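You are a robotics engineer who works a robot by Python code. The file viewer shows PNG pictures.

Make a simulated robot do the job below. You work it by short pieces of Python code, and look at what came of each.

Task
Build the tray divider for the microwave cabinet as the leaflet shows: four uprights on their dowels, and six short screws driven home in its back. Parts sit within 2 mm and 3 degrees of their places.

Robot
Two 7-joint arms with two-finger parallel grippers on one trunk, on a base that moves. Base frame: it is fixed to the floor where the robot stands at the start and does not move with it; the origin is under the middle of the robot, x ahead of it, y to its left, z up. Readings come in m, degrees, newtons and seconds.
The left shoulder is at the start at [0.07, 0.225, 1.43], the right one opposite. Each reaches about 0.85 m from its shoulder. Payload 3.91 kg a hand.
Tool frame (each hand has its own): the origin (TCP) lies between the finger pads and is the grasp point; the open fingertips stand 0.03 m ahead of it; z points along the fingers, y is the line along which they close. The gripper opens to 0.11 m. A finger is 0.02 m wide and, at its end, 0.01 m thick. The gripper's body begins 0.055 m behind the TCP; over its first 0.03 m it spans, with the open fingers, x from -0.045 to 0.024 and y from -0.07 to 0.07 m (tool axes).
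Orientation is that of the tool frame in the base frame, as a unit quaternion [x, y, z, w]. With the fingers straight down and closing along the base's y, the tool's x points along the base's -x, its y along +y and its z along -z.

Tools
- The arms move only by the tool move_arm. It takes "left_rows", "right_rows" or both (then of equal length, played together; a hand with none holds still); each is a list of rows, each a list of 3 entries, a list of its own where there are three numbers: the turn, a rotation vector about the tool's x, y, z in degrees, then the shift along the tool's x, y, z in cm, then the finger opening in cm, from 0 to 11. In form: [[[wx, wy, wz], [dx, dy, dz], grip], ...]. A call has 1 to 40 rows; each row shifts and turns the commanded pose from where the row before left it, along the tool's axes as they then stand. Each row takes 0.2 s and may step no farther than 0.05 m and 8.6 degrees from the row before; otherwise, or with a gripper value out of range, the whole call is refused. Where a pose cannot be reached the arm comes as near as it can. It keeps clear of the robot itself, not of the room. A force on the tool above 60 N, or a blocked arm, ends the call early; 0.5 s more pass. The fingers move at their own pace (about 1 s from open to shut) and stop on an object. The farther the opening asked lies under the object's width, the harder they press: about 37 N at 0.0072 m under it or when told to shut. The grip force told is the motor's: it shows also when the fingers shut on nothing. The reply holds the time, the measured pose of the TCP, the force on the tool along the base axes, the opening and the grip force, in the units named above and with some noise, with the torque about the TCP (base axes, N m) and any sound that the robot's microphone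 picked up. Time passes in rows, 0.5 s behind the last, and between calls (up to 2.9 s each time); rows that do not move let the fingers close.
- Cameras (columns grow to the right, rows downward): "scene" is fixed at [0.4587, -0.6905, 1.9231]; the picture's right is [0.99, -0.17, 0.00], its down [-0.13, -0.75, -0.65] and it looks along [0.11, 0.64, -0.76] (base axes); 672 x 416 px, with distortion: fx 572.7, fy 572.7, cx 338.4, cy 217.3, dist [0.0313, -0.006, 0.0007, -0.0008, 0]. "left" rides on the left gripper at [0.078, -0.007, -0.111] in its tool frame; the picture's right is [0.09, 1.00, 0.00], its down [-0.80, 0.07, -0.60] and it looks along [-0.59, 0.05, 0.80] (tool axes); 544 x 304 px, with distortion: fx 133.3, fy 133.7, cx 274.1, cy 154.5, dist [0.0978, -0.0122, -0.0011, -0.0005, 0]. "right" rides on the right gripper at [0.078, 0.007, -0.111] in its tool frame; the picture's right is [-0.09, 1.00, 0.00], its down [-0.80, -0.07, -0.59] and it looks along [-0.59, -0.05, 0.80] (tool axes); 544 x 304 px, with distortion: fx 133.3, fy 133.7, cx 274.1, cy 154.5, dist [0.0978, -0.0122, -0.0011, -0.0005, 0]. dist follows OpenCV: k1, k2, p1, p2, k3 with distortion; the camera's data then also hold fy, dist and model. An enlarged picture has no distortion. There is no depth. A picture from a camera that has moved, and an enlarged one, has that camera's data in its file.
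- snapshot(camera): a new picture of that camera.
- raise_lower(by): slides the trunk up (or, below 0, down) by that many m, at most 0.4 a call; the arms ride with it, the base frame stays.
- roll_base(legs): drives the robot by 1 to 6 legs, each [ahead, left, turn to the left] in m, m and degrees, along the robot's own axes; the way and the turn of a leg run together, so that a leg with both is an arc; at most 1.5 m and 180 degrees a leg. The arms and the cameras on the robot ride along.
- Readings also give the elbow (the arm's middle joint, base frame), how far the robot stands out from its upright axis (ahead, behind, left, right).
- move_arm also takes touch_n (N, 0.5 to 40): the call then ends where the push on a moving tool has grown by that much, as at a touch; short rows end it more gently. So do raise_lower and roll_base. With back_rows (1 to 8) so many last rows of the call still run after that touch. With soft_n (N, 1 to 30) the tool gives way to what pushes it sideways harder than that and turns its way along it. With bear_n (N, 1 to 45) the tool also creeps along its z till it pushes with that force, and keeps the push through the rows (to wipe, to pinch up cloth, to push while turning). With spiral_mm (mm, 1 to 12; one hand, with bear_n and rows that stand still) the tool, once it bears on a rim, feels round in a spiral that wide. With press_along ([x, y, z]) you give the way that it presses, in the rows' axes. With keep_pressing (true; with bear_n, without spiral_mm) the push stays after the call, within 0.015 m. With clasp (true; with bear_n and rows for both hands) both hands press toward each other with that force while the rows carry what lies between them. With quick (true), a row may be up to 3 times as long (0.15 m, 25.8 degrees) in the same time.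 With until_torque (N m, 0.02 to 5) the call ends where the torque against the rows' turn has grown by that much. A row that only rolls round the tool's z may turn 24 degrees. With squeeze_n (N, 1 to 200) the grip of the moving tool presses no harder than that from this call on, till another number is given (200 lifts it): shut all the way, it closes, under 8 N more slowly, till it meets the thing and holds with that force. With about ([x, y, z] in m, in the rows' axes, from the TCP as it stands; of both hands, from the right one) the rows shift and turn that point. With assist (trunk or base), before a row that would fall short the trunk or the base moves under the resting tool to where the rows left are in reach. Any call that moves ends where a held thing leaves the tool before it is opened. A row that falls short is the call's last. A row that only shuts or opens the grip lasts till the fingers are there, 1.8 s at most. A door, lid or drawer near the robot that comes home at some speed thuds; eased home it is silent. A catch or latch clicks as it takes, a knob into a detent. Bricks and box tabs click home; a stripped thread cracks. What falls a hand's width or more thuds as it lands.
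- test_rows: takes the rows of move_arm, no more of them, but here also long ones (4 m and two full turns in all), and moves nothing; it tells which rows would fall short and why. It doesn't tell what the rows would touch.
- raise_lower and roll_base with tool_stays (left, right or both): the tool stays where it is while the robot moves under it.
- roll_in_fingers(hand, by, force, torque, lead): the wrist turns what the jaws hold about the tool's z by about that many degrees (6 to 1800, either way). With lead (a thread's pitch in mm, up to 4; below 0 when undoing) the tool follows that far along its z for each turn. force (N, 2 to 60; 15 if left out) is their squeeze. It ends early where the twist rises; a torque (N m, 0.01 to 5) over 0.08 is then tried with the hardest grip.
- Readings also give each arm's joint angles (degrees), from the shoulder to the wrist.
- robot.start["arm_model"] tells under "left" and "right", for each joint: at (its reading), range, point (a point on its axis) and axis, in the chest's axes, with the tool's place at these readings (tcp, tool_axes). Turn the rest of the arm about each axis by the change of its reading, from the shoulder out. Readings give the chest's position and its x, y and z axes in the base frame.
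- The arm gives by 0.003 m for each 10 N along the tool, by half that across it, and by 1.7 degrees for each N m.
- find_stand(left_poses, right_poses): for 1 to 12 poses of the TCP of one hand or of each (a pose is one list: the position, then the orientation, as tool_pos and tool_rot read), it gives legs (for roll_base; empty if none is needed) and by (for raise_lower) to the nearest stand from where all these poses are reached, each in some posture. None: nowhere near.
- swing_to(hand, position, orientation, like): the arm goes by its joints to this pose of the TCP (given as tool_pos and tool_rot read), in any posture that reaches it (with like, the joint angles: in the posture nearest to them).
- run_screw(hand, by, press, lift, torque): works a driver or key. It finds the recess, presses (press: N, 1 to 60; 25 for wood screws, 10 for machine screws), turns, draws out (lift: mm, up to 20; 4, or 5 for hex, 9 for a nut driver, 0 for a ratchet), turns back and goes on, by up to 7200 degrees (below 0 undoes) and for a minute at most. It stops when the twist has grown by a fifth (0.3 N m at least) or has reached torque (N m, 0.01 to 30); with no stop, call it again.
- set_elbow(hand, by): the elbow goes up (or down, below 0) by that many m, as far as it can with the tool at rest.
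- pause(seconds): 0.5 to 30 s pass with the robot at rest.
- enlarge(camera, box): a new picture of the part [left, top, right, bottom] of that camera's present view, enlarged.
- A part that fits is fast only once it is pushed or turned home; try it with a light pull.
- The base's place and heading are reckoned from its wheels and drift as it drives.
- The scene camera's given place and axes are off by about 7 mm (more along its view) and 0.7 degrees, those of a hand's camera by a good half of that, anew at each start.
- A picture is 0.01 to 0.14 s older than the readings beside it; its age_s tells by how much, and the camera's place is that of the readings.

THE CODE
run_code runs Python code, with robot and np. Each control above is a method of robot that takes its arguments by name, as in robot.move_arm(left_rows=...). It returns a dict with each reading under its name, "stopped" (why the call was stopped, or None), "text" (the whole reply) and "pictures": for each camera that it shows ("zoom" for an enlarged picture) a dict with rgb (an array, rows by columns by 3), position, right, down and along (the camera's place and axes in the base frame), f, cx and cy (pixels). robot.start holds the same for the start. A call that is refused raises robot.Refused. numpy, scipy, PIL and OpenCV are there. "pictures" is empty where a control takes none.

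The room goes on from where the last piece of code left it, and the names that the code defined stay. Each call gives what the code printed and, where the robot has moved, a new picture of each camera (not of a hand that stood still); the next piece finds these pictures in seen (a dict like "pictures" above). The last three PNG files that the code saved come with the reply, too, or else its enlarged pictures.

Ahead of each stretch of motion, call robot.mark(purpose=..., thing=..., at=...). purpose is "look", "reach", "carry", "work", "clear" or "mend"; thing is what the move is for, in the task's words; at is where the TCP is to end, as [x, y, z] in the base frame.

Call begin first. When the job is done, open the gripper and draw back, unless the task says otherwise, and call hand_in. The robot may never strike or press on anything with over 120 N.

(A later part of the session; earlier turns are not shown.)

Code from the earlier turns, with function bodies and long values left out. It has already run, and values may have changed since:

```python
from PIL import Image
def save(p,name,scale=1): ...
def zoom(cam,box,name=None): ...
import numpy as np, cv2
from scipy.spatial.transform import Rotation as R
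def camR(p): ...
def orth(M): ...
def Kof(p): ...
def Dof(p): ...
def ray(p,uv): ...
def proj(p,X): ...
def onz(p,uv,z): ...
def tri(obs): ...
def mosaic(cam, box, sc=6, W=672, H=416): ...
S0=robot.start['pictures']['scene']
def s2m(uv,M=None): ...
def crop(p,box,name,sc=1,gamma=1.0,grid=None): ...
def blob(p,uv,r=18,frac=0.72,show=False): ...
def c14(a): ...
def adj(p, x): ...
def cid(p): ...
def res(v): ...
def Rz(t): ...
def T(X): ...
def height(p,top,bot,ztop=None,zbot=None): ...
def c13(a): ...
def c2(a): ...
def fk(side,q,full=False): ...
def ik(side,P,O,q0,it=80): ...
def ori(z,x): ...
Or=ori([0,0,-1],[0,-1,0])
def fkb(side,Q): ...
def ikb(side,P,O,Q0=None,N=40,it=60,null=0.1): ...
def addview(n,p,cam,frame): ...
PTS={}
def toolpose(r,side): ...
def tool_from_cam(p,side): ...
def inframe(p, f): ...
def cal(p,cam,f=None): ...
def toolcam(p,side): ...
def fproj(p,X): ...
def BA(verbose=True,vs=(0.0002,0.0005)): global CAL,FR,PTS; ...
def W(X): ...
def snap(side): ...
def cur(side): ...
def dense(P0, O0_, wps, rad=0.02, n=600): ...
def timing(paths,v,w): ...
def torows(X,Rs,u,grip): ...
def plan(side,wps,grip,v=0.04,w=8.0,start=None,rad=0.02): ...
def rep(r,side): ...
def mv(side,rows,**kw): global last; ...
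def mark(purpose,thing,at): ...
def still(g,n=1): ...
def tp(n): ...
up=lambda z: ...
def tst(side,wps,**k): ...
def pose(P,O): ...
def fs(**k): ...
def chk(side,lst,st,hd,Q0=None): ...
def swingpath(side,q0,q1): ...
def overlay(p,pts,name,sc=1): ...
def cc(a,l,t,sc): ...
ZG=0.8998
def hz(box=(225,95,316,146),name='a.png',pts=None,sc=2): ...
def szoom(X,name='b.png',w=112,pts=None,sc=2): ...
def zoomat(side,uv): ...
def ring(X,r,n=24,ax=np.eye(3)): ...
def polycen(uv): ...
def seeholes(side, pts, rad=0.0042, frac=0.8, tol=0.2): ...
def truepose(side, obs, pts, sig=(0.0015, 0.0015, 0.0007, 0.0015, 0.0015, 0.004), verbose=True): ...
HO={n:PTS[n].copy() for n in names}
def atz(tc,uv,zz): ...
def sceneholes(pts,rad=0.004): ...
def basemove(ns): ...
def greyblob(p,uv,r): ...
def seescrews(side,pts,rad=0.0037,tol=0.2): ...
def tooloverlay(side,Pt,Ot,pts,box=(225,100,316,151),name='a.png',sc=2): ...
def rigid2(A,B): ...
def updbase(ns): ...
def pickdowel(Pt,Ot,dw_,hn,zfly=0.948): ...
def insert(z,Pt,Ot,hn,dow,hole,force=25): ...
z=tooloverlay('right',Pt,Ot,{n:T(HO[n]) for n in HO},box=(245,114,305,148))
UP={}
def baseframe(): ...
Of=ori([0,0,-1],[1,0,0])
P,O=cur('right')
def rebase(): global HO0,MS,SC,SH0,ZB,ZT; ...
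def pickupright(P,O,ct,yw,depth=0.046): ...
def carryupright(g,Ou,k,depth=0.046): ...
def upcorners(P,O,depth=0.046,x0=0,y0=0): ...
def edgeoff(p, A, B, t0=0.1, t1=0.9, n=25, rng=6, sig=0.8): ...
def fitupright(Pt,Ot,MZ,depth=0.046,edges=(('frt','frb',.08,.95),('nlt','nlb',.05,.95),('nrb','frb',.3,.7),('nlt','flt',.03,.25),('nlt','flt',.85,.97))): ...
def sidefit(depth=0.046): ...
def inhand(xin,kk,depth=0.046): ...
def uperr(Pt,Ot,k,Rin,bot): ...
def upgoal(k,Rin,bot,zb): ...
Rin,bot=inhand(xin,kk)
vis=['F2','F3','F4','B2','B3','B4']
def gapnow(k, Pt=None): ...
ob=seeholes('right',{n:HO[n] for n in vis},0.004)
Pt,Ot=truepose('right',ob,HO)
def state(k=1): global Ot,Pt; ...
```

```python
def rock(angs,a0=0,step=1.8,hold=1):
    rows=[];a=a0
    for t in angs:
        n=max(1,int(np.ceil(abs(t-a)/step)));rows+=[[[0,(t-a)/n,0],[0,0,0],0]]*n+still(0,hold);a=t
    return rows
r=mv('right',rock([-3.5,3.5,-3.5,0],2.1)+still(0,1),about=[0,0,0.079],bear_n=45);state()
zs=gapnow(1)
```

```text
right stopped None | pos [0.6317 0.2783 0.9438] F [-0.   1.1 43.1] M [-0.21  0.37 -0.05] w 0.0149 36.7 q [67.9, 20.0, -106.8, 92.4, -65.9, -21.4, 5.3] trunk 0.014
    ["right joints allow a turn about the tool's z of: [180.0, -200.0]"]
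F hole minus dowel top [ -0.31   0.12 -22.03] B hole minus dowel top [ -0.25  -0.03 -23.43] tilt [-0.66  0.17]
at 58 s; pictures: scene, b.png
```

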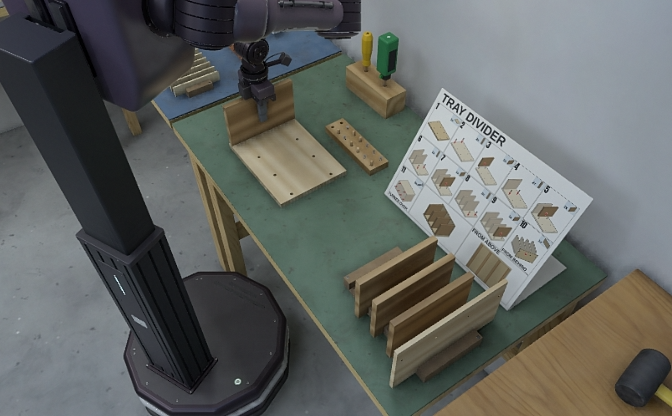

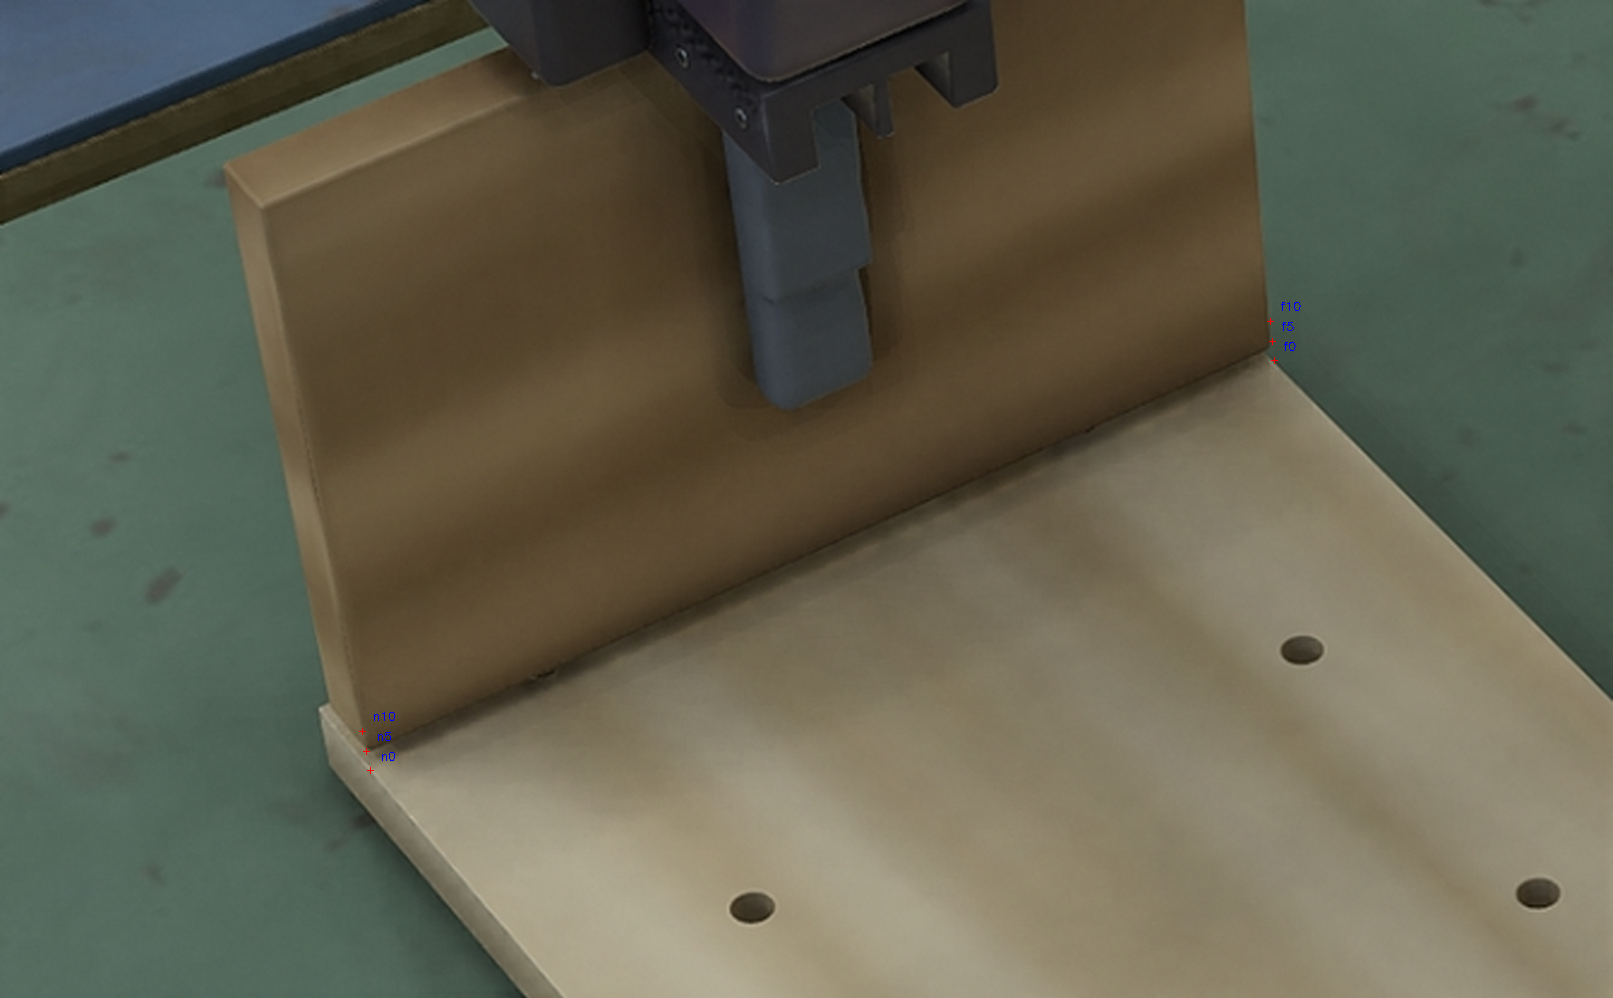

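```python
r=mv('right',rock([4,-4,4,-4,3,0],0,step=2.7)+still(0,1),about=[0,0,0.079],bear_n=45);state()
zs=gapnow(1)
```

```text
right stopped None | pos [0.6298 0.2785 0.9399] F [ 0.4  1.5 41. ] M [-0.21  0.42 -0.08] w 0.0149 36.9 q [67.1, 20.0, -106.5, 92.2, -65.8, -22.5, 5.0] trunk 0.014
    ["right joints allow a turn about the tool's z of: [190.0, -200.0]"]
F hole minus dowel top [ -0.21   0.11 -25.49] B hole minus dowel top [ -0.15  -0.09 -26.13] tilt [-0.29  0.19]
at 63 s; pictures: scene, right, b.png
```

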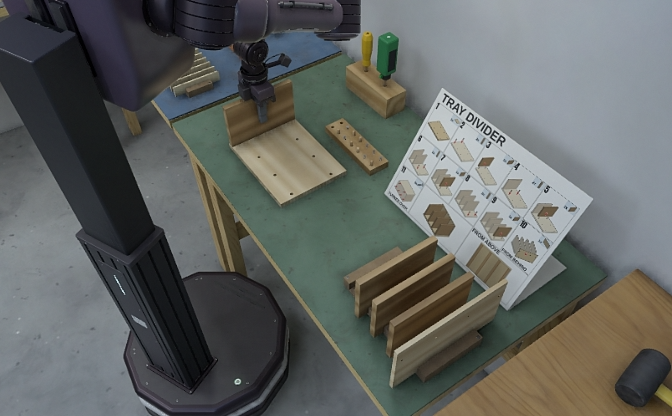

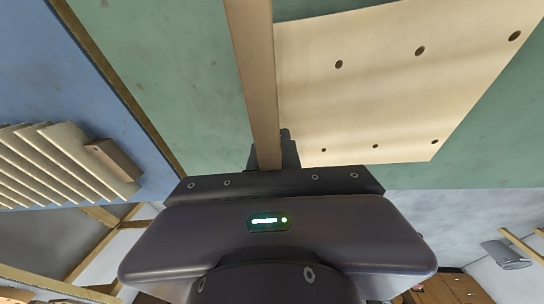

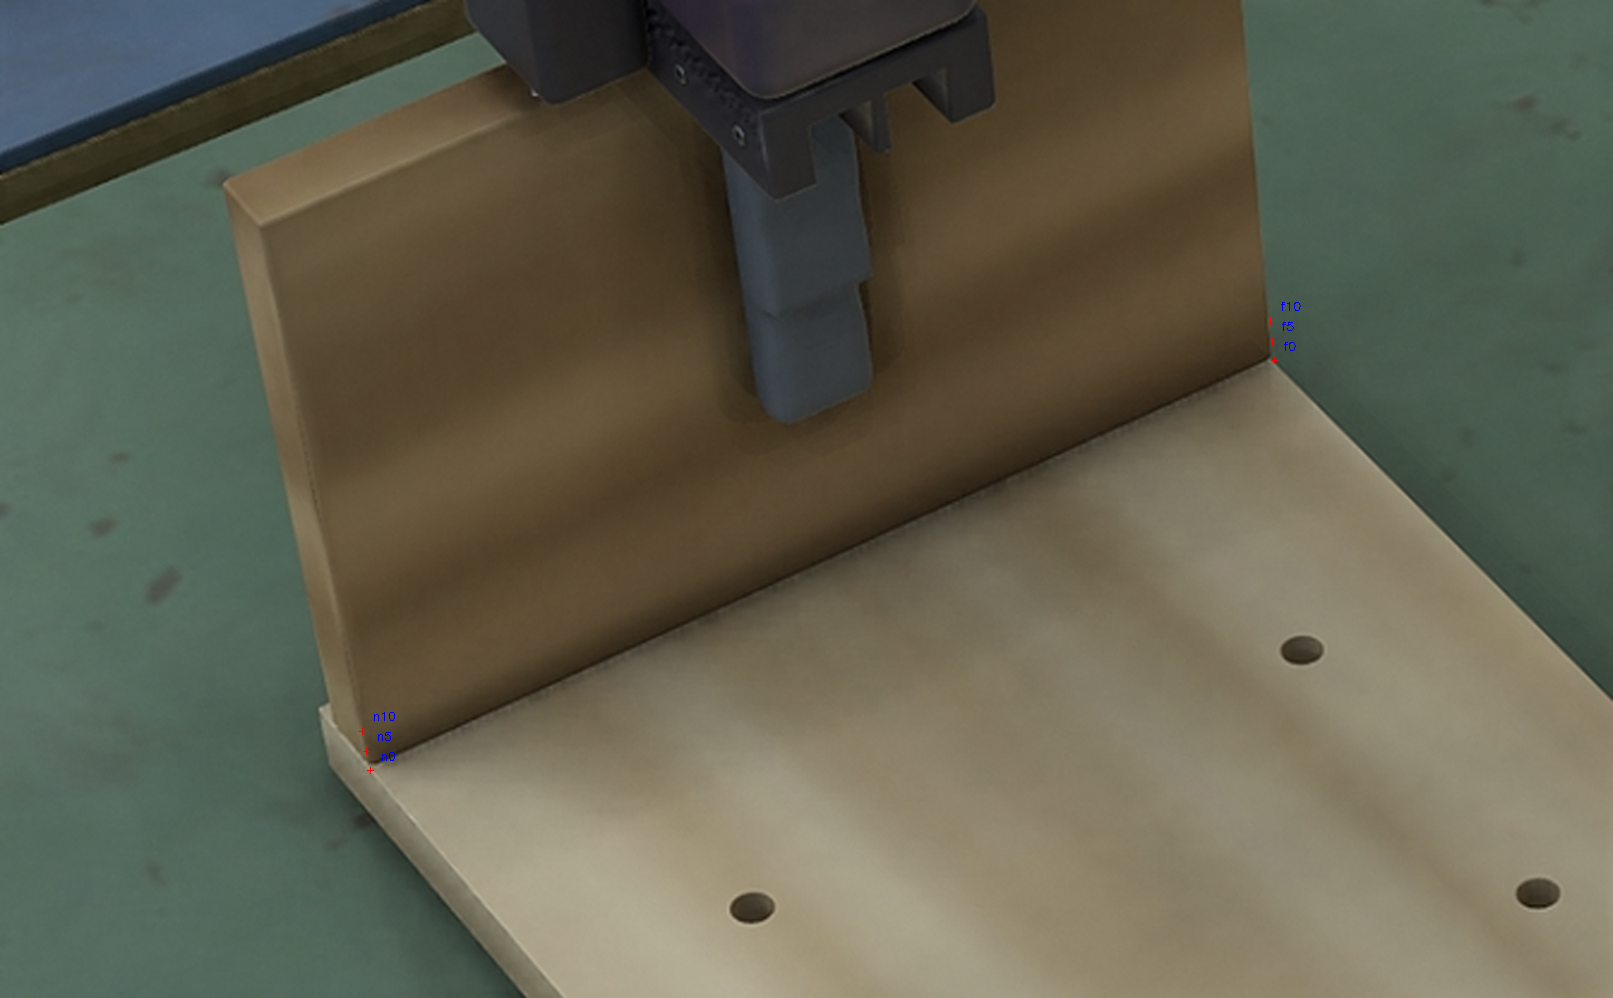

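```python
r=mv('right',rock([4.5,-3,3.5,0],0,step=2.7)+still(0,1),about=[0,0,0.079],bear_n=45);state()
zs=gapnow(1)
```

```text
right stopped None | pos [0.6298 0.2785 0.9394] F [ 0.6  2.7 40.4] M [-0.25  0.37 -0.04] w 0.0149 36.7 q [66.8, 20.0, -106.1, 92.0, -66.0, -22.7, 4.8] trunk 0.014
    ["right joints allow a turn about the tool's z of: [190.0, -200.0]"]
F hole minus dowel top [ -0.17   0.15 -25.92] B hole minus dowel top [ -0.11  -0.04 -26.5 ] tilt [-0.26  0.22]
at 66 s; pictures: scene, b.png
```

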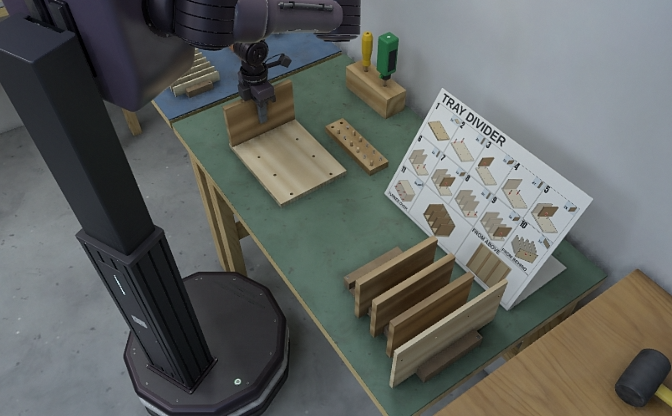

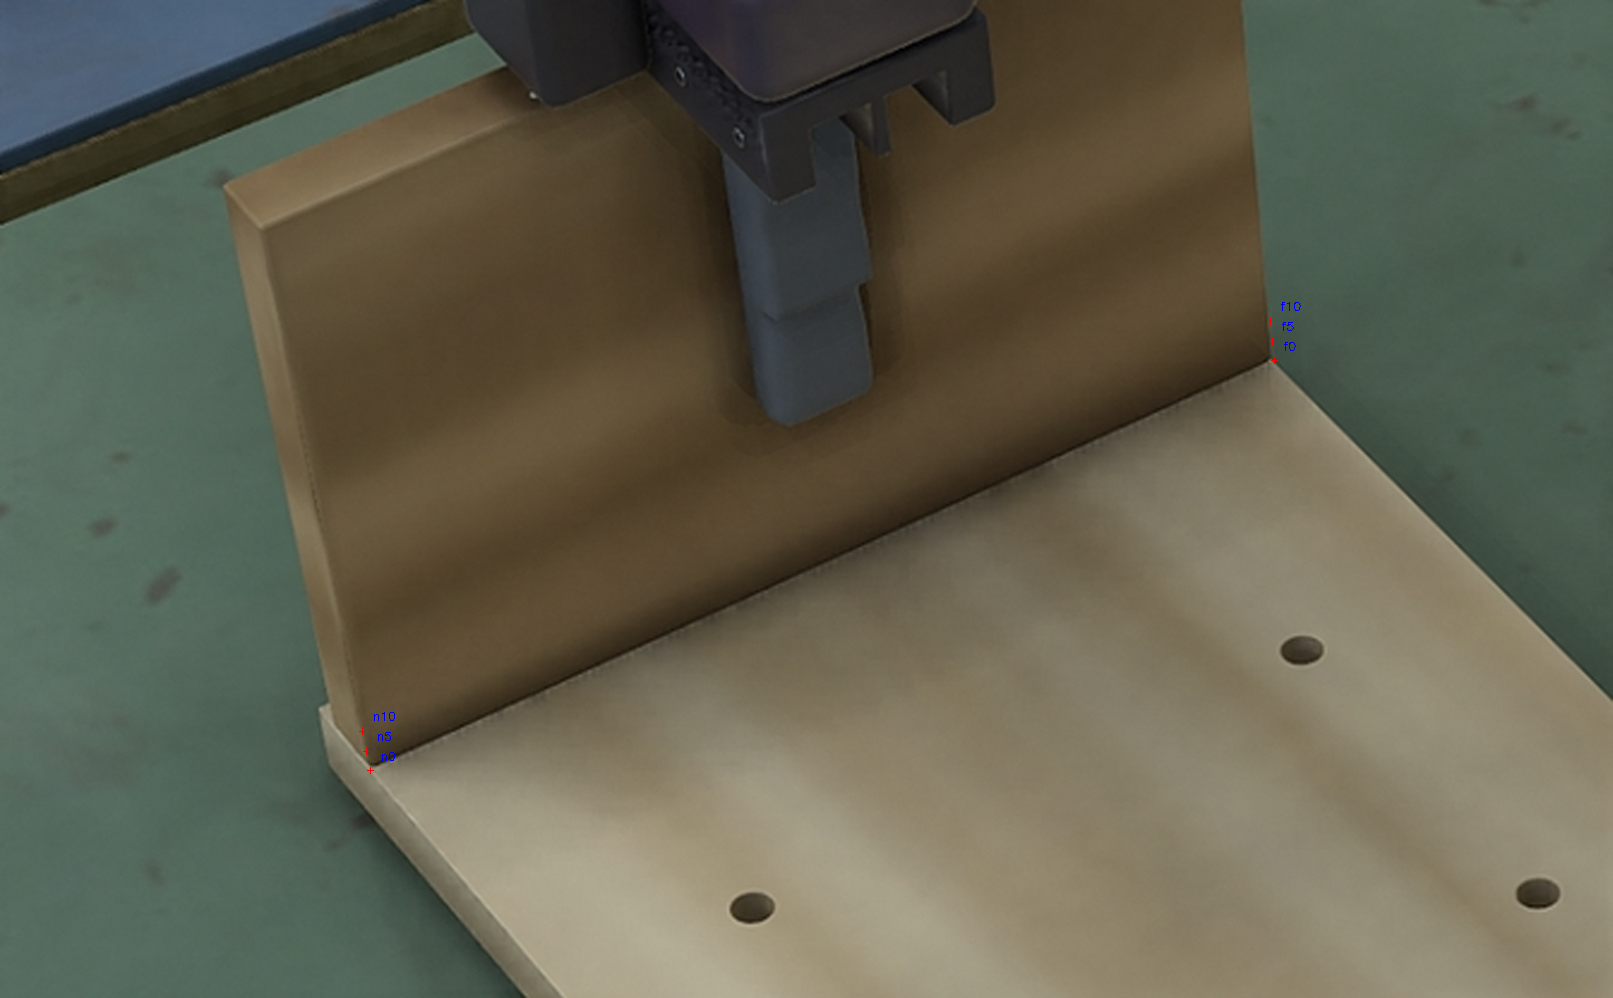

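```python
def jointview(k,name='a.png'):
    F,B=T(HO[f'F{k}']),T(HO[f'B{k}']);ax=(B-F)/np.linalg.norm(B-F);u=(F+B)/2;ims=[]
    for sg in (-1,1):
        uu,vv=proj(cal(S0,'scene'),W(u+sg*0.09*ax+up(0.004)));z=robot.enlarge(camera='scene',box=[uu-56,vv-34.67,uu+56,vv+34.67])['pictures']['zoom']
        im=z['rgb'][208-70:208+70,336-80:336+80].astype(np.float32)/255
        ims.append(cv2.resize((im**0.7*255).astype(np.uint8),None,fx=5,fy=5,interpolation=cv2.INTER_CUBIC))
    Image.fromarray(np.concatenate(ims,1)).save(name)
jointview(1);print(Pt.round(4))
```

```text
[0.6303 0.2789 0.9398]
at 66 s; pictures: a.png
```

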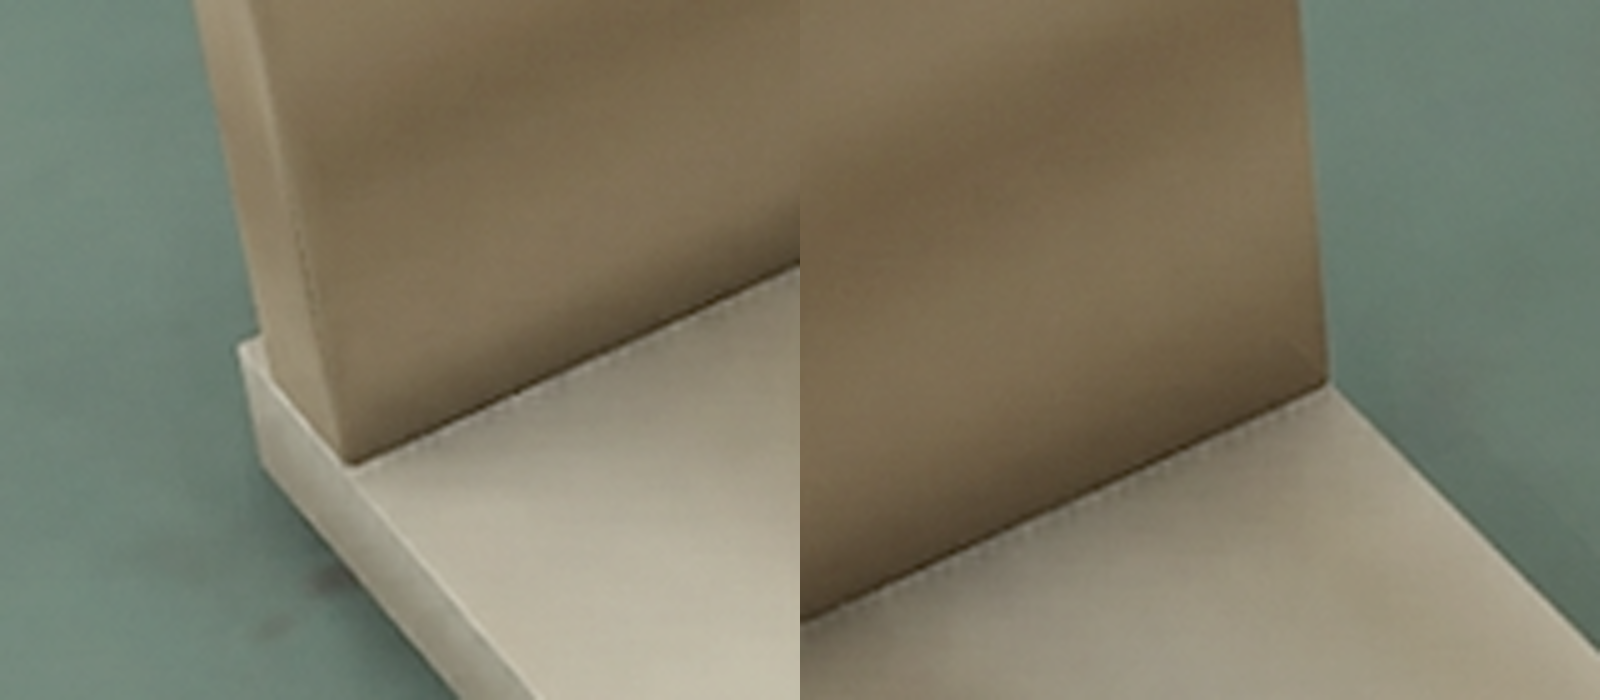

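```python
def leaveupright(Pt,Ot,F,dn,side_off=0.0):
    d=tp(dn);g=np.array([d[0],d[1],ZG]);st=Pt+[0,side_off,-F/2600]
    wps=[(np.r_[Pt[:2],1.042],Ot,0.012),(np.array([Pt[0]+0.04,Pt[1]-0.06,1.038]),None,0.03),(g+up(0.06),Or,0.025),(g+up(0.017),Or)]
    rows=still(3.2)+plan('right',wps,lambda u,P:3.2 if u<0.6 else 1.8,v=0.04,start=(st,Ot))
    t=robot.test_rows(right_rows=rows)['text'];print(len(rows),t)
    return rows,g
rows,g=leaveupright(Pt,Ot,40.4,'dN1',-0.004)
```

```text
18 every row is in reach
at 66 s; pictures: scene
```

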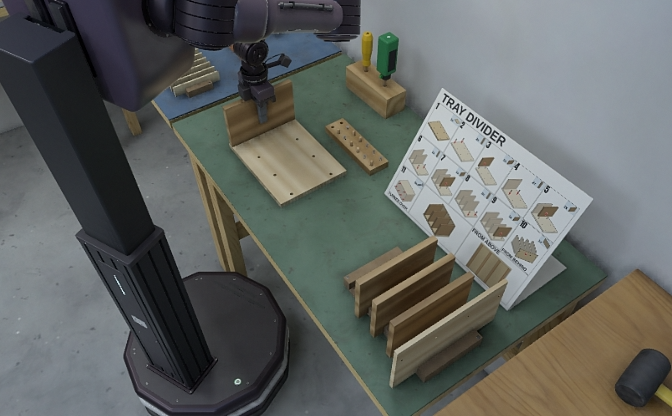

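```python
mark('clear','upright',np.r_[Pt[:2],1.04])
mark('reach','dowel',g)
r=mv('right',rows)
def atblock(vis_,dn):
    global Pt,Ot,z
    updbase(vis_)
    ob=seeholes('right',{n:HO[n] for n in vis_},0.004);Pt,Ot=truepose('right',ob,HO);print(Pt.round(4),np.degrees(R.from_matrix(Ot@Or.T).as_rotvec()).round(2))
    z=tooloverlay('right',Pt,Ot,{n:tp(n) for n in PTS if n[0] in 'ds'},box=(245,114,305,148))
atblock(vis,'dN1')
```

```text
right stopped None | pos [0.7908 0.1427 0.9151] F [0.5 0.3 0. ] M [-0.02 -0.02  0.01] w 0.0176 0.0 q [68.6, 40.2, -107.0, 81.0, -57.1, -11.8, 63.7] trunk 0.013
    ["right joints allow a turn about the tool's z of: [120.0, -250.0]"]
base yaw 0.2 res {'F2': np.float64(0.07), 'F3': np.float64(0.05), 'F4': np.float64(0.13), 'B2': np.float64(0.17), 'B3': np.float64(0.03), 'B4': np.float64(0.13)} shift F1,B4 [ 1.04 -0.67 -0.  ] [ 1.9  -0.26 -0.  ]
[('F2', np.float64(1.03)), ('F3', np.float64(1.02)), ('B2', np.float64(1.01)), ('B3', np.float64(1.03))] res [-0.1 -0.2  0.1 -0.  -0.1 -0.2  0.1  0.2] d mm/mrad [ 0.24 -1.67 -0.94 -0.62 -0.84  1.81]
[0.7893 0.1424 0.9161] [-0.47 -0.24  0.17]
at 71 s; pictures: scene, right, a.png
```

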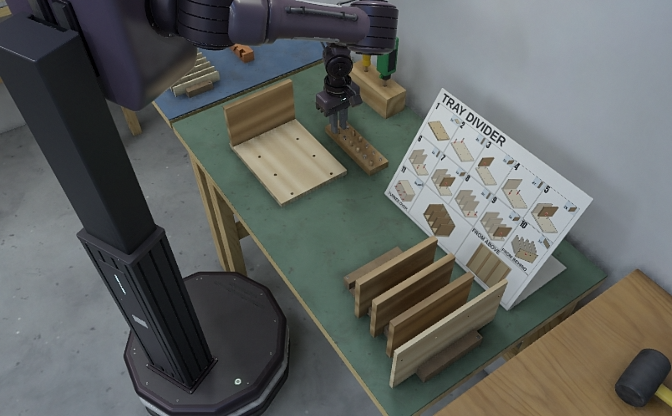

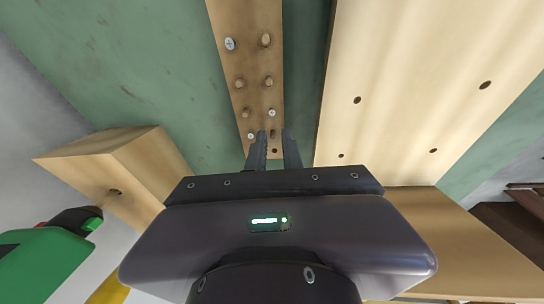

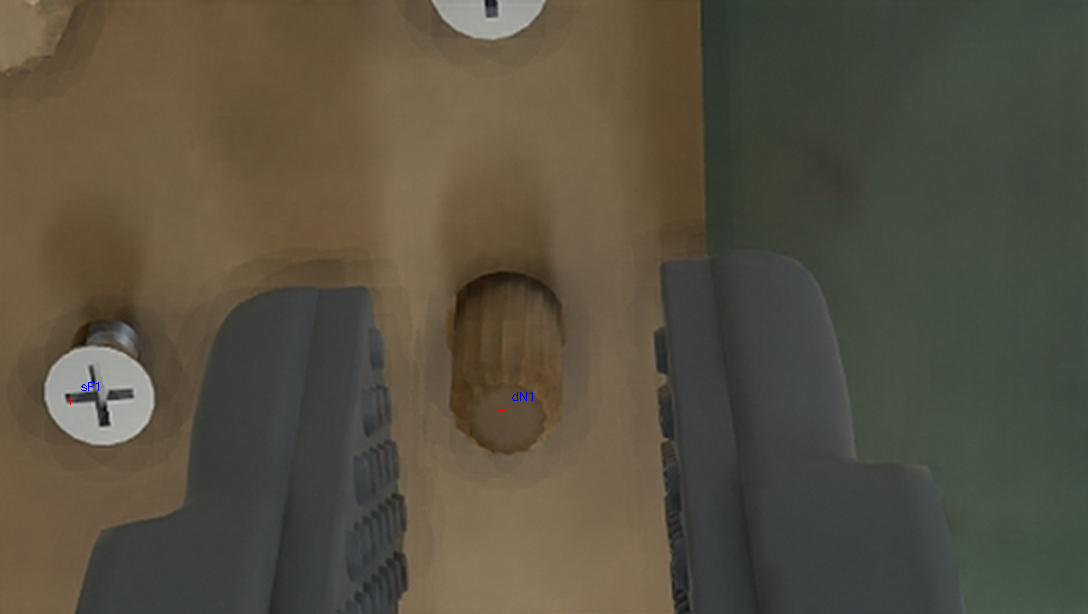

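```python
def dowelstep(uv,hn,vis_,zfly=0.948):
    global Pt,Ot,z
    tc=toolcam(z,'right');dt_=atz(tc,cc(uv,0,0,2),Pt[2]-0.8808);dw_=Pt+Ot@dt_;print('dowel',(dt_*1000).round(2),dw_.round(4))
    t1=pickdowel(Pt,Ot,dw_,hn,zfly)
    ob=seeholes('right',{n:HO[n] for n in vis_ if n!=hn},0.004);Pt,Ot=truepose('right',ob,HO)
    print(t1.round(4),Pt.round(4),'hole in tool',((T(HO[hn])-Pt)@Ot*1000).round(2))
    z=tooloverlay('right',Pt,Ot,{n:T(HO[n]) for n in HO},box=(245,108,305,142))
dowelstep((506,416),'F2',vis)
```

```text
dowel [-3.48 -1.58 35.3 ] [0.791  0.1456 0.8808]
right stopped None | pos [0.7914 0.1462 0.9003] F [-1.9  0.8  7.5] M [-0.09  0.03  0.04] w 0.0063 36.7 q [66.8, 38.5, -106.9, 77.5, -55.1, -11.1, 62.5] trunk 0.013
    ["right joints allow a turn about the tool's z of: [300.0, -250.0]"]
right stopped None | pos [0.5711 0.1996 0.9168] F [0.  0.  1.3] M [ 0.02  0.02 -0.03] w 0.0062 37.5 q [59.2, 31.3, -108.9, 106.4, -61.8, -34.9, 94.8] trunk 0.013
    ["right joints allow a turn about the tool's z of: [90.0, -290.0]"]
[('F3', np.float64(1.03)), ('B2', np.float64(1.01)), ('B3', np.float64(1.02))] res [-0.1 -0.2 -0.  -0.1  0.1  0.2] d mm/mrad [-0.55 -0.01 -0.69  0.17  0.38  4.84]
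[0.5704 0.1989 0.919 ] [0.5707 0.1987 0.9171] hole in tool [-0.09  0.4  55.35]
at 75 s; pictures: scene, right, a.png
```

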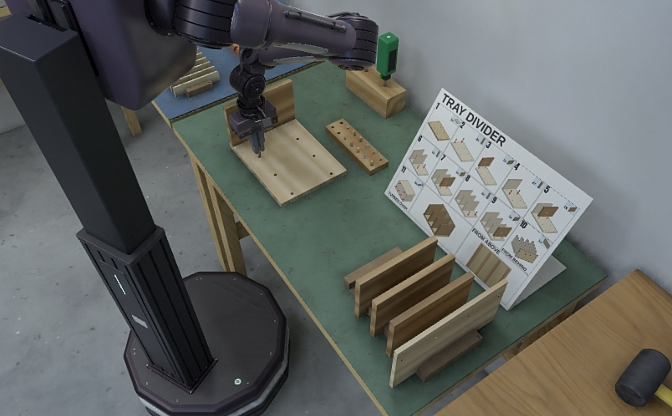

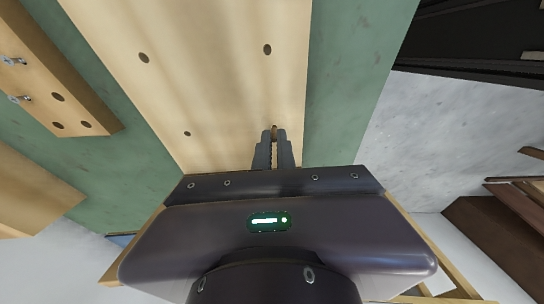

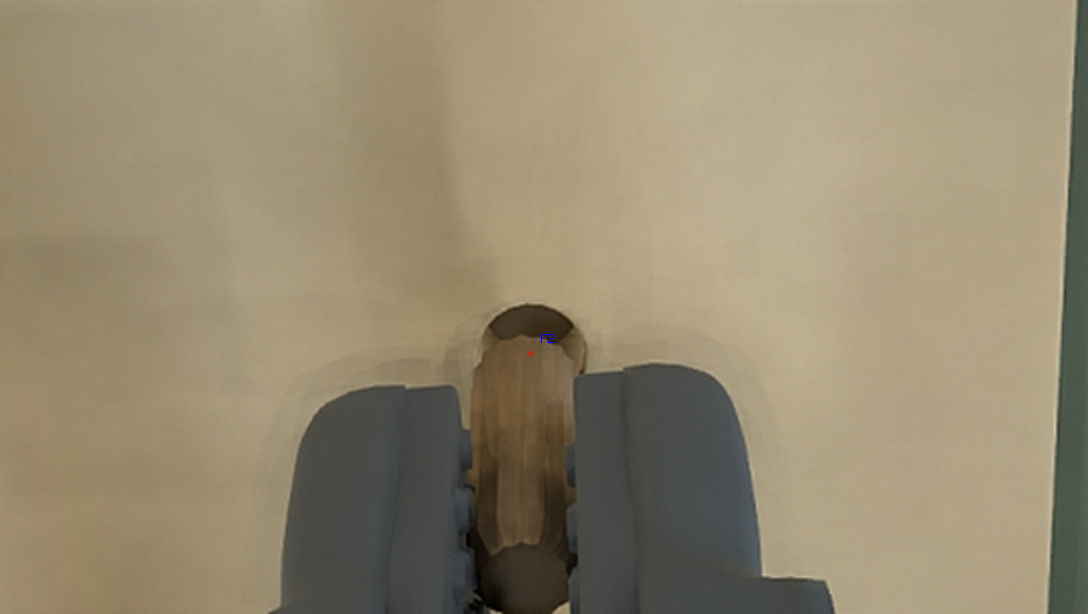

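```python
def insert(z,Pt,Ot,hn,dow,hole,force=25,n=12):
    tc=toolcam(z,'right');zh=((T(HO[hn])-Pt)@Ot)[2]
    a=atz(tc,cc(dow,0,0,2),0.0486)-[0.004,0,0];b=atz(tc,cc(hole,0,0,2),zh)-[0.00405,0,0]
    print('dowel',(a*1000).round(2),'hole',(b*1000).round(2),'model',((T(HO[hn])-Pt)@Ot*1000).round(2))
    e=(b-a)*100;gap=(zh-0.0504)*100
    assert np.hypot(e[0],e[1])<0.4
    mark('work','dowel',T(HO[hn])+up(0.04))
    rows=[[[0,0,0],[float(e[0]*.6),float(e[1]*.6),gap*0.3],0],[[0,0,0],[float(e[0]*.4),float(e[1]*.4),gap*0.4],0]]+[[[0,0,0],[0,0,0.2],0]]*n
    return mv('right',rows,touch_n=force)
def afterinsert(hn,vis_):
    global Pt,Ot,z
    ob=seeholes('right',{n:HO[n] for n in vis_ if n!=hn},0.004);Pt,Ot=truepose('right',ob,HO)
    e=(T(HO[hn])-Pt)@Ot*1000;print(Pt.round(4),'hole in tool',e.round(2));return e
def unload(r):
    F=max(r['right_wrist_force'][2],0)/2600*100
    return ([[[0,0,0],[0,0,-F*0.6],0],[[0,0,0],[0,0,-F*0.4],1.8]] if F>0.1 else [])+still(1.8)
def todowel(r,dn,zf=0.936):
    d=tp(dn);g=np.array([d[0],d[1],ZG]);mark('reach','dowel',g)
    rows=unload(r)+plan('right',[(np.r_[Pt[:2],zf],Ot,0.014),(np.r_[g[:2],zf],Or,0.018),(g+up(0.017),Or)],1.8,v=0.04,start=(Pt,Ot))
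    t=robot.test_rows(right_rows=rows)['text'];assert 'every row' in t,t
    return mv('right',rows)
r=insert(z,Pt,Ot,'F2',(522,335),(531,304));e=afterinsert('F2',vis)
assert e[2]<41.5 and np.hypot(e[0],e[1])<2.5
vis=['F3','F4','B2','B3','B4']
r=todowel(r,'dN3');atblock(vis,'dN3')
def standout(ns,name='b.png'):
    X=np.mean([T(HO[n]) for n in ns],0);return szoom(X+up(.01),name,w=80,pts={f'{n} {i}':HO[n]+up(i/1000) for i in (21,) for n in ns})
zs=standout(['F2'])
```

```text
dowel [ 0.48  0.24 48.6 ] hole [-0.23  0.85 55.35] model [-0.09  0.4  55.35]
right stopped None | pos [0.5709 0.201  0.8962] F [ 0.1 -1.7 18. ] M [-0.11  0.02  0.02] w 0.0063 36.9 q [58.3, 29.8, -110.9, 102.6, -57.9, -34.5, 92.0] trunk 0.013
    ["right joints allow a turn about the tool's z of: [280.0, -280.0]"]
[('F3', np.float64(1.02)), ('B2', np.float64(1.0)), ('B3', np.float64(1.0))] res [ 0.2 -0.2 -0.4  0.2  0.1  0.2] d mm/mrad [-0.58 -0.08  0.84  0.27 -0.39  2.25]
[0.5705 0.2008 0.8972] hole in tool [ 2.    0.14 35.46]
right stopped None | pos [0.7915 0.0838 0.916 ] F [-0.6 -0.3  0.4] M [ 0.03  0.01 -0.03] w 0.0186 0.1 q [68.5, 49.5, -108.7, 85.5, -53.6, -11.1, 58.8] trunk 0.013
    ["right joints allow a turn about the tool's z of: [120.0, -240.0]"]
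base yaw 0.22 res {'F3': np.float64(0.04), 'F4': np.float64(0.13), 'B2': np.float64(0.06), 'B3': np.float64(0.18), 'B4': np.float64(0.11)} shift F1,B4 [ 1.01 -0.61  0.  ] [ 1.95 -0.16  0.  ]
[('F3', np.float64(1.03)), ('F4', np.float64(1.03)), ('B3', np.float64(1.02)), ('B4', np.float64(1.03))] res [-0.3 -0.4  0.  -0.1 -0.   0.   0.3  0.3] d mm/mrad [-1.97 -0.15 -0.85 -0.55 -1.34  1.3 ]
[0.7903 0.0832 0.9168] [ 0.19 -0.1  -0.13]
at 81 s; pictures: scene, right, a.png, b.png
```

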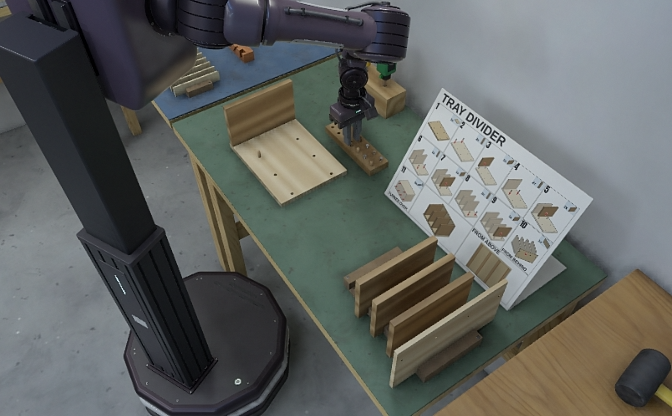

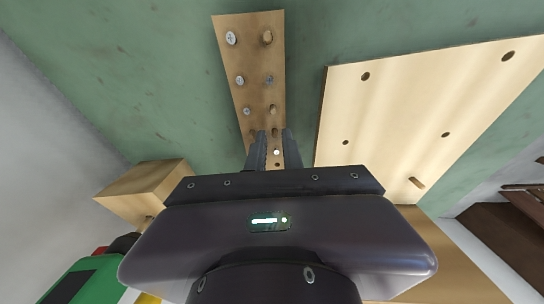

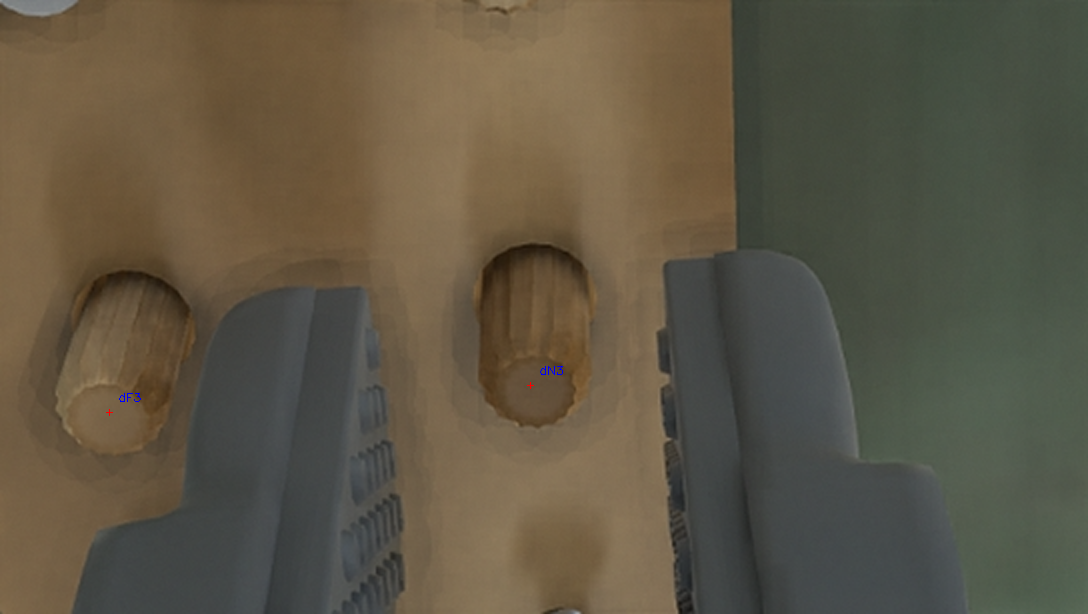

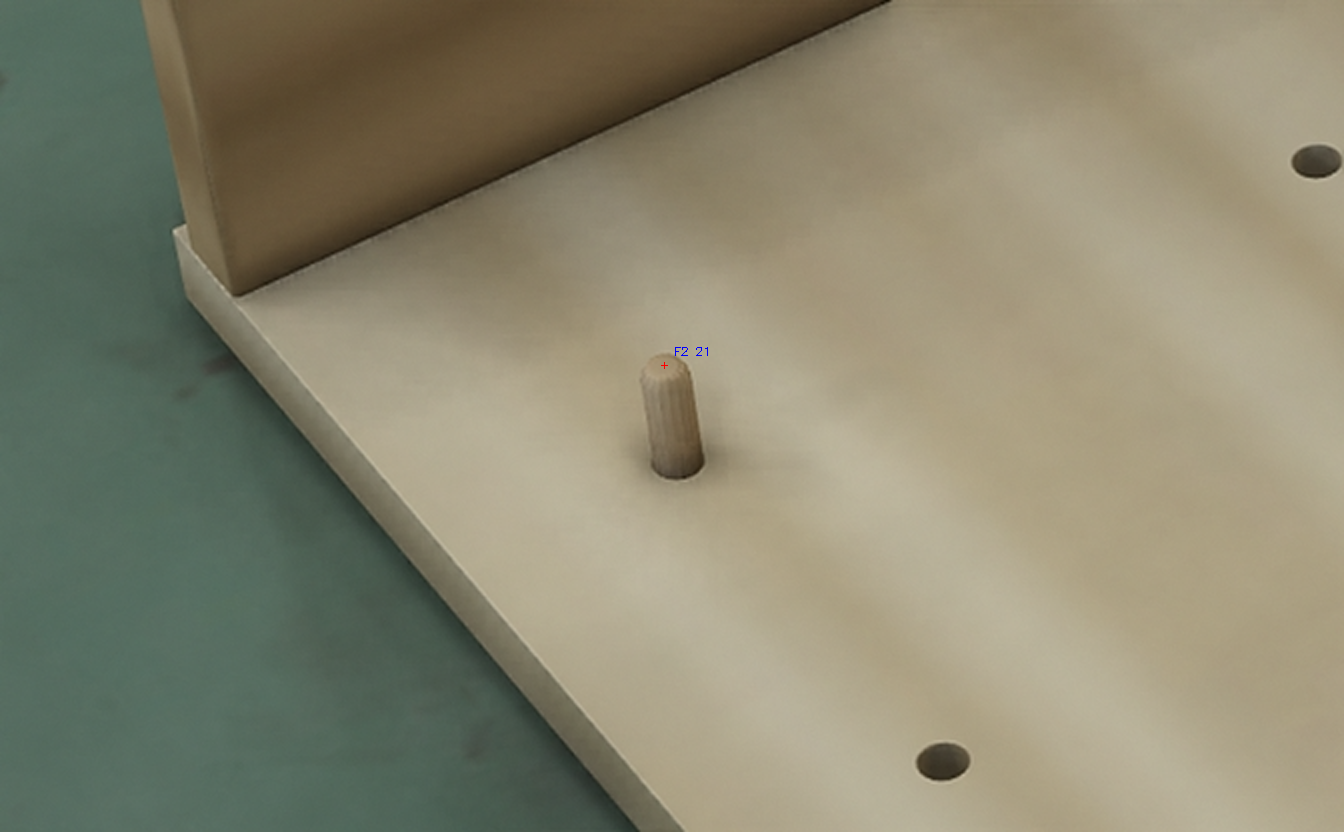

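```python
dowelstep((534,390),'B2',vis)
```

```text
dowel [-1.96  0.53 35.95] [0.7898 0.0853 0.8808]
right stopped None | pos [0.7904 0.0874 0.901 ] F [0.6 0.5 4.2] M [-0.   -0.03 -0.03] w 0.0061 37.0 q [66.8, 47.1, -108.9, 82.3, -52.4, -11.0, 58.0] trunk 0.013
    ["right joints allow a turn about the tool's z of: [130.0, -250.0]"]
right stopped None | pos [0.6901 0.1995 0.9187] F [-0.2 -0.7  0. ] M [ 0.   -0.01 -0.02] w 0.006 36.9 q [65.5, 34.0, -106.6, 92.5, -60.2, -21.2, 79.6] trunk 0.013
    ["right joints allow a turn about the tool's z of: [100.0, -270.0]"]
[('F3', np.float64(1.04)), ('B3', np.float64(1.03))] res [-0.  -0.1  0.   0.1] d mm/mrad [ 0.23  1.05 -0.06  0.08 -0.04  2.26]
[0.6903 0.1977 0.919 ] [0.6895 0.1991 0.919 ] hole in tool [ 1.07 -1.11 57.31]
at 85 s; pictures: scene, right, a.png
```

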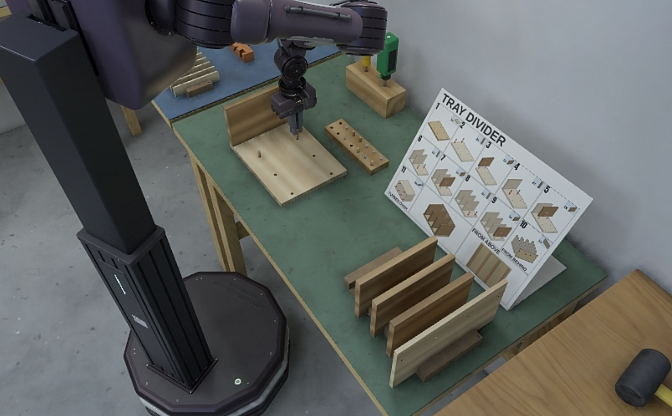

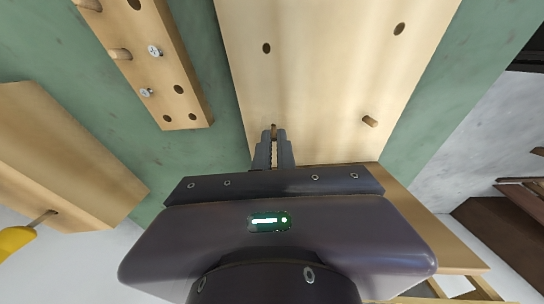

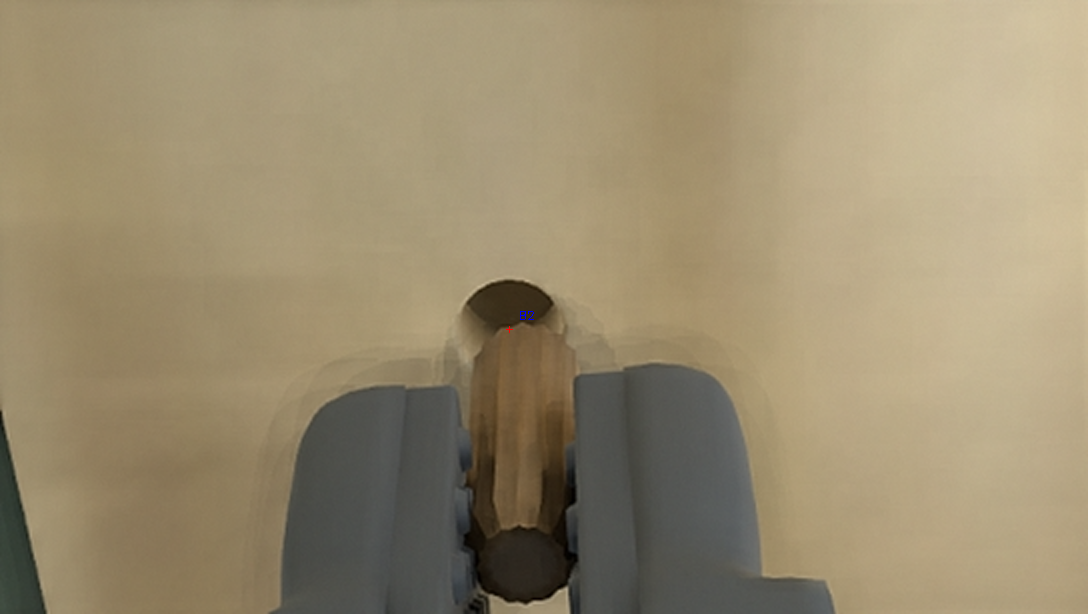

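```python
r=insert(z,Pt,Ot,'B2',(523,323),(511,280));e=afterinsert('B2',vis)
assert e[2]<41.5 and np.hypot(e[0],e[1])<3
vis=['F3','F4','B3','B4']
def torack(r,un,hpre=0.045,op=3.2):
    c,yw=UP[un];pre=c+up(hpre);mark('reach','upright' if un!='BK' else 'back',c-up(0.046))
    rows=unload(r)+plan('right',[(Pt+up(0.05),Ot,0.02),(np.array([0.60,c[1]+0.12,pre[2]+0.012]),None,0.05),(pre,Rz(yw)@Of)],lambda u,P:1.8 if u<0.4 else op,v=0.048,start=(Pt,Ot))
    t=robot.test_rows(right_rows=rows)['text'];assert 'every row' in t,t
    return mv('right',rows)
def seerack(un):
    global P,O
    P,O=cur('right');c,yw=UP[un]
    MU=mosaic('right',[225,0,315,170],W=544,H=304);tc=toolcam(MU,'right');zz=P[2]-c[2];ct=(c-P)@O
    ks=[]
    for y in (-.0075,.0075):
        o,nr=edgeoff(tc,np.array([0.085,ct[1]+y,zz]),np.array([0.015,ct[1]+y,zz]),0,1,rng=20)
        X=np.array([atz(tc,q,zz) for t,q,_ in o]);k=np.polyfit(X[:,0],X[:,1],1);ks.append(k);print('edge',len(o),'y0 mm',round(k[1]*1000,2),'deg',np.degrees(k[0]).round(2),'sd',round(np.std(np.polyval(k,X[:,0])-X[:,1])*1000,2),end=' | ')
    k=np.mean(ks,0);ye=np.polyval(k,0.1)
    o,nr=edgeoff(tc,np.array([ct[0]+0.0995,ye-0.004,zz]),np.array([ct[0]+0.0995,ye+0.004,zz]),0,1,n=7,rng=30)
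    xe=np.median([atz(tc,q,zz)[0] for t,q,_ in o]);print('end x',round(xe*1000,2),'model',(ct*1000).round(2))
    overlay(tc,{'e':np.array([xe,ye,zz]),'l':np.array([0.05,np.polyval(ks[0],.05),zz]),'r':np.array([0.05,np.polyval(ks[1],.05),zz])},'a.png')
    yaw=np.arctan2(O[1,0],O[0,0])-k[0]
    return (xe-0.0996,k[1]),yaw
r=torack(r,'U2');ct,yw=seerack('U2');print(ct,np.degrees(yw))
updbase(vis);zs=standout(['F2','B2'])
```

```text
dowel [ 1.4  0.4 48.6] hole [ 0.96 -0.55 57.31] model [ 1.07 -1.11 57.31]
right stopped None | pos [0.6918 0.2011 0.8979] F [-2.8 -3.  18.5] M [-0.13  0.03  0.  ] w 0.0061 36.8 q [63.3, 32.1, -107.2, 87.9, -57.6, -21.0, 76.8] trunk 0.013
    ["right joints allow a turn about the tool's z of: [280.0, -270.0]"]
[('F3', np.float64(1.04)), ('B3', np.float64(1.03))] res [-0.1 -0.1  0.1  0.1] d mm/mrad [-0.86  1.02 -0.53  0.23 -0.21  2.83]
[0.6905 0.2006 0.8983] hole in tool [ 2.65  0.06 36.57]
right stopped None | pos [ 0.5902 -0.3375  1.0261] F [0.4 0.3 0.7] M [0.   0.03 0.02] w 0.0323 0.1 q [64.2, 126.7, -113.6, 105.4, -43.0, 4.3, -87.0] trunk 0.013
    ["right joints allow a turn about the tool's z of: [280.0, -100.0]"]
edge 25 y0 mm -6.9 deg -0.43 sd 0.02 | edge 25 y0 mm 8.28 deg -0.43 sd 0.01 | end x 100.18 model [ 0.63 -0.03 42.31]
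(np.float64(0.0005849440758516622), np.float64(0.0006880783427720212)) -1.741028550602988
base yaw 0.09 res {'F3': np.float64(0.05), 'F4': np.float64(0.08), 'B3': np.float64(0.11), 'B4': np.float64(0.05)} shift F1,B4 [ 1.22 -0.67  0.  ] [ 1.61 -0.48  0.  ]
at 93 s; pictures: scene, right, a.png, b.png
```

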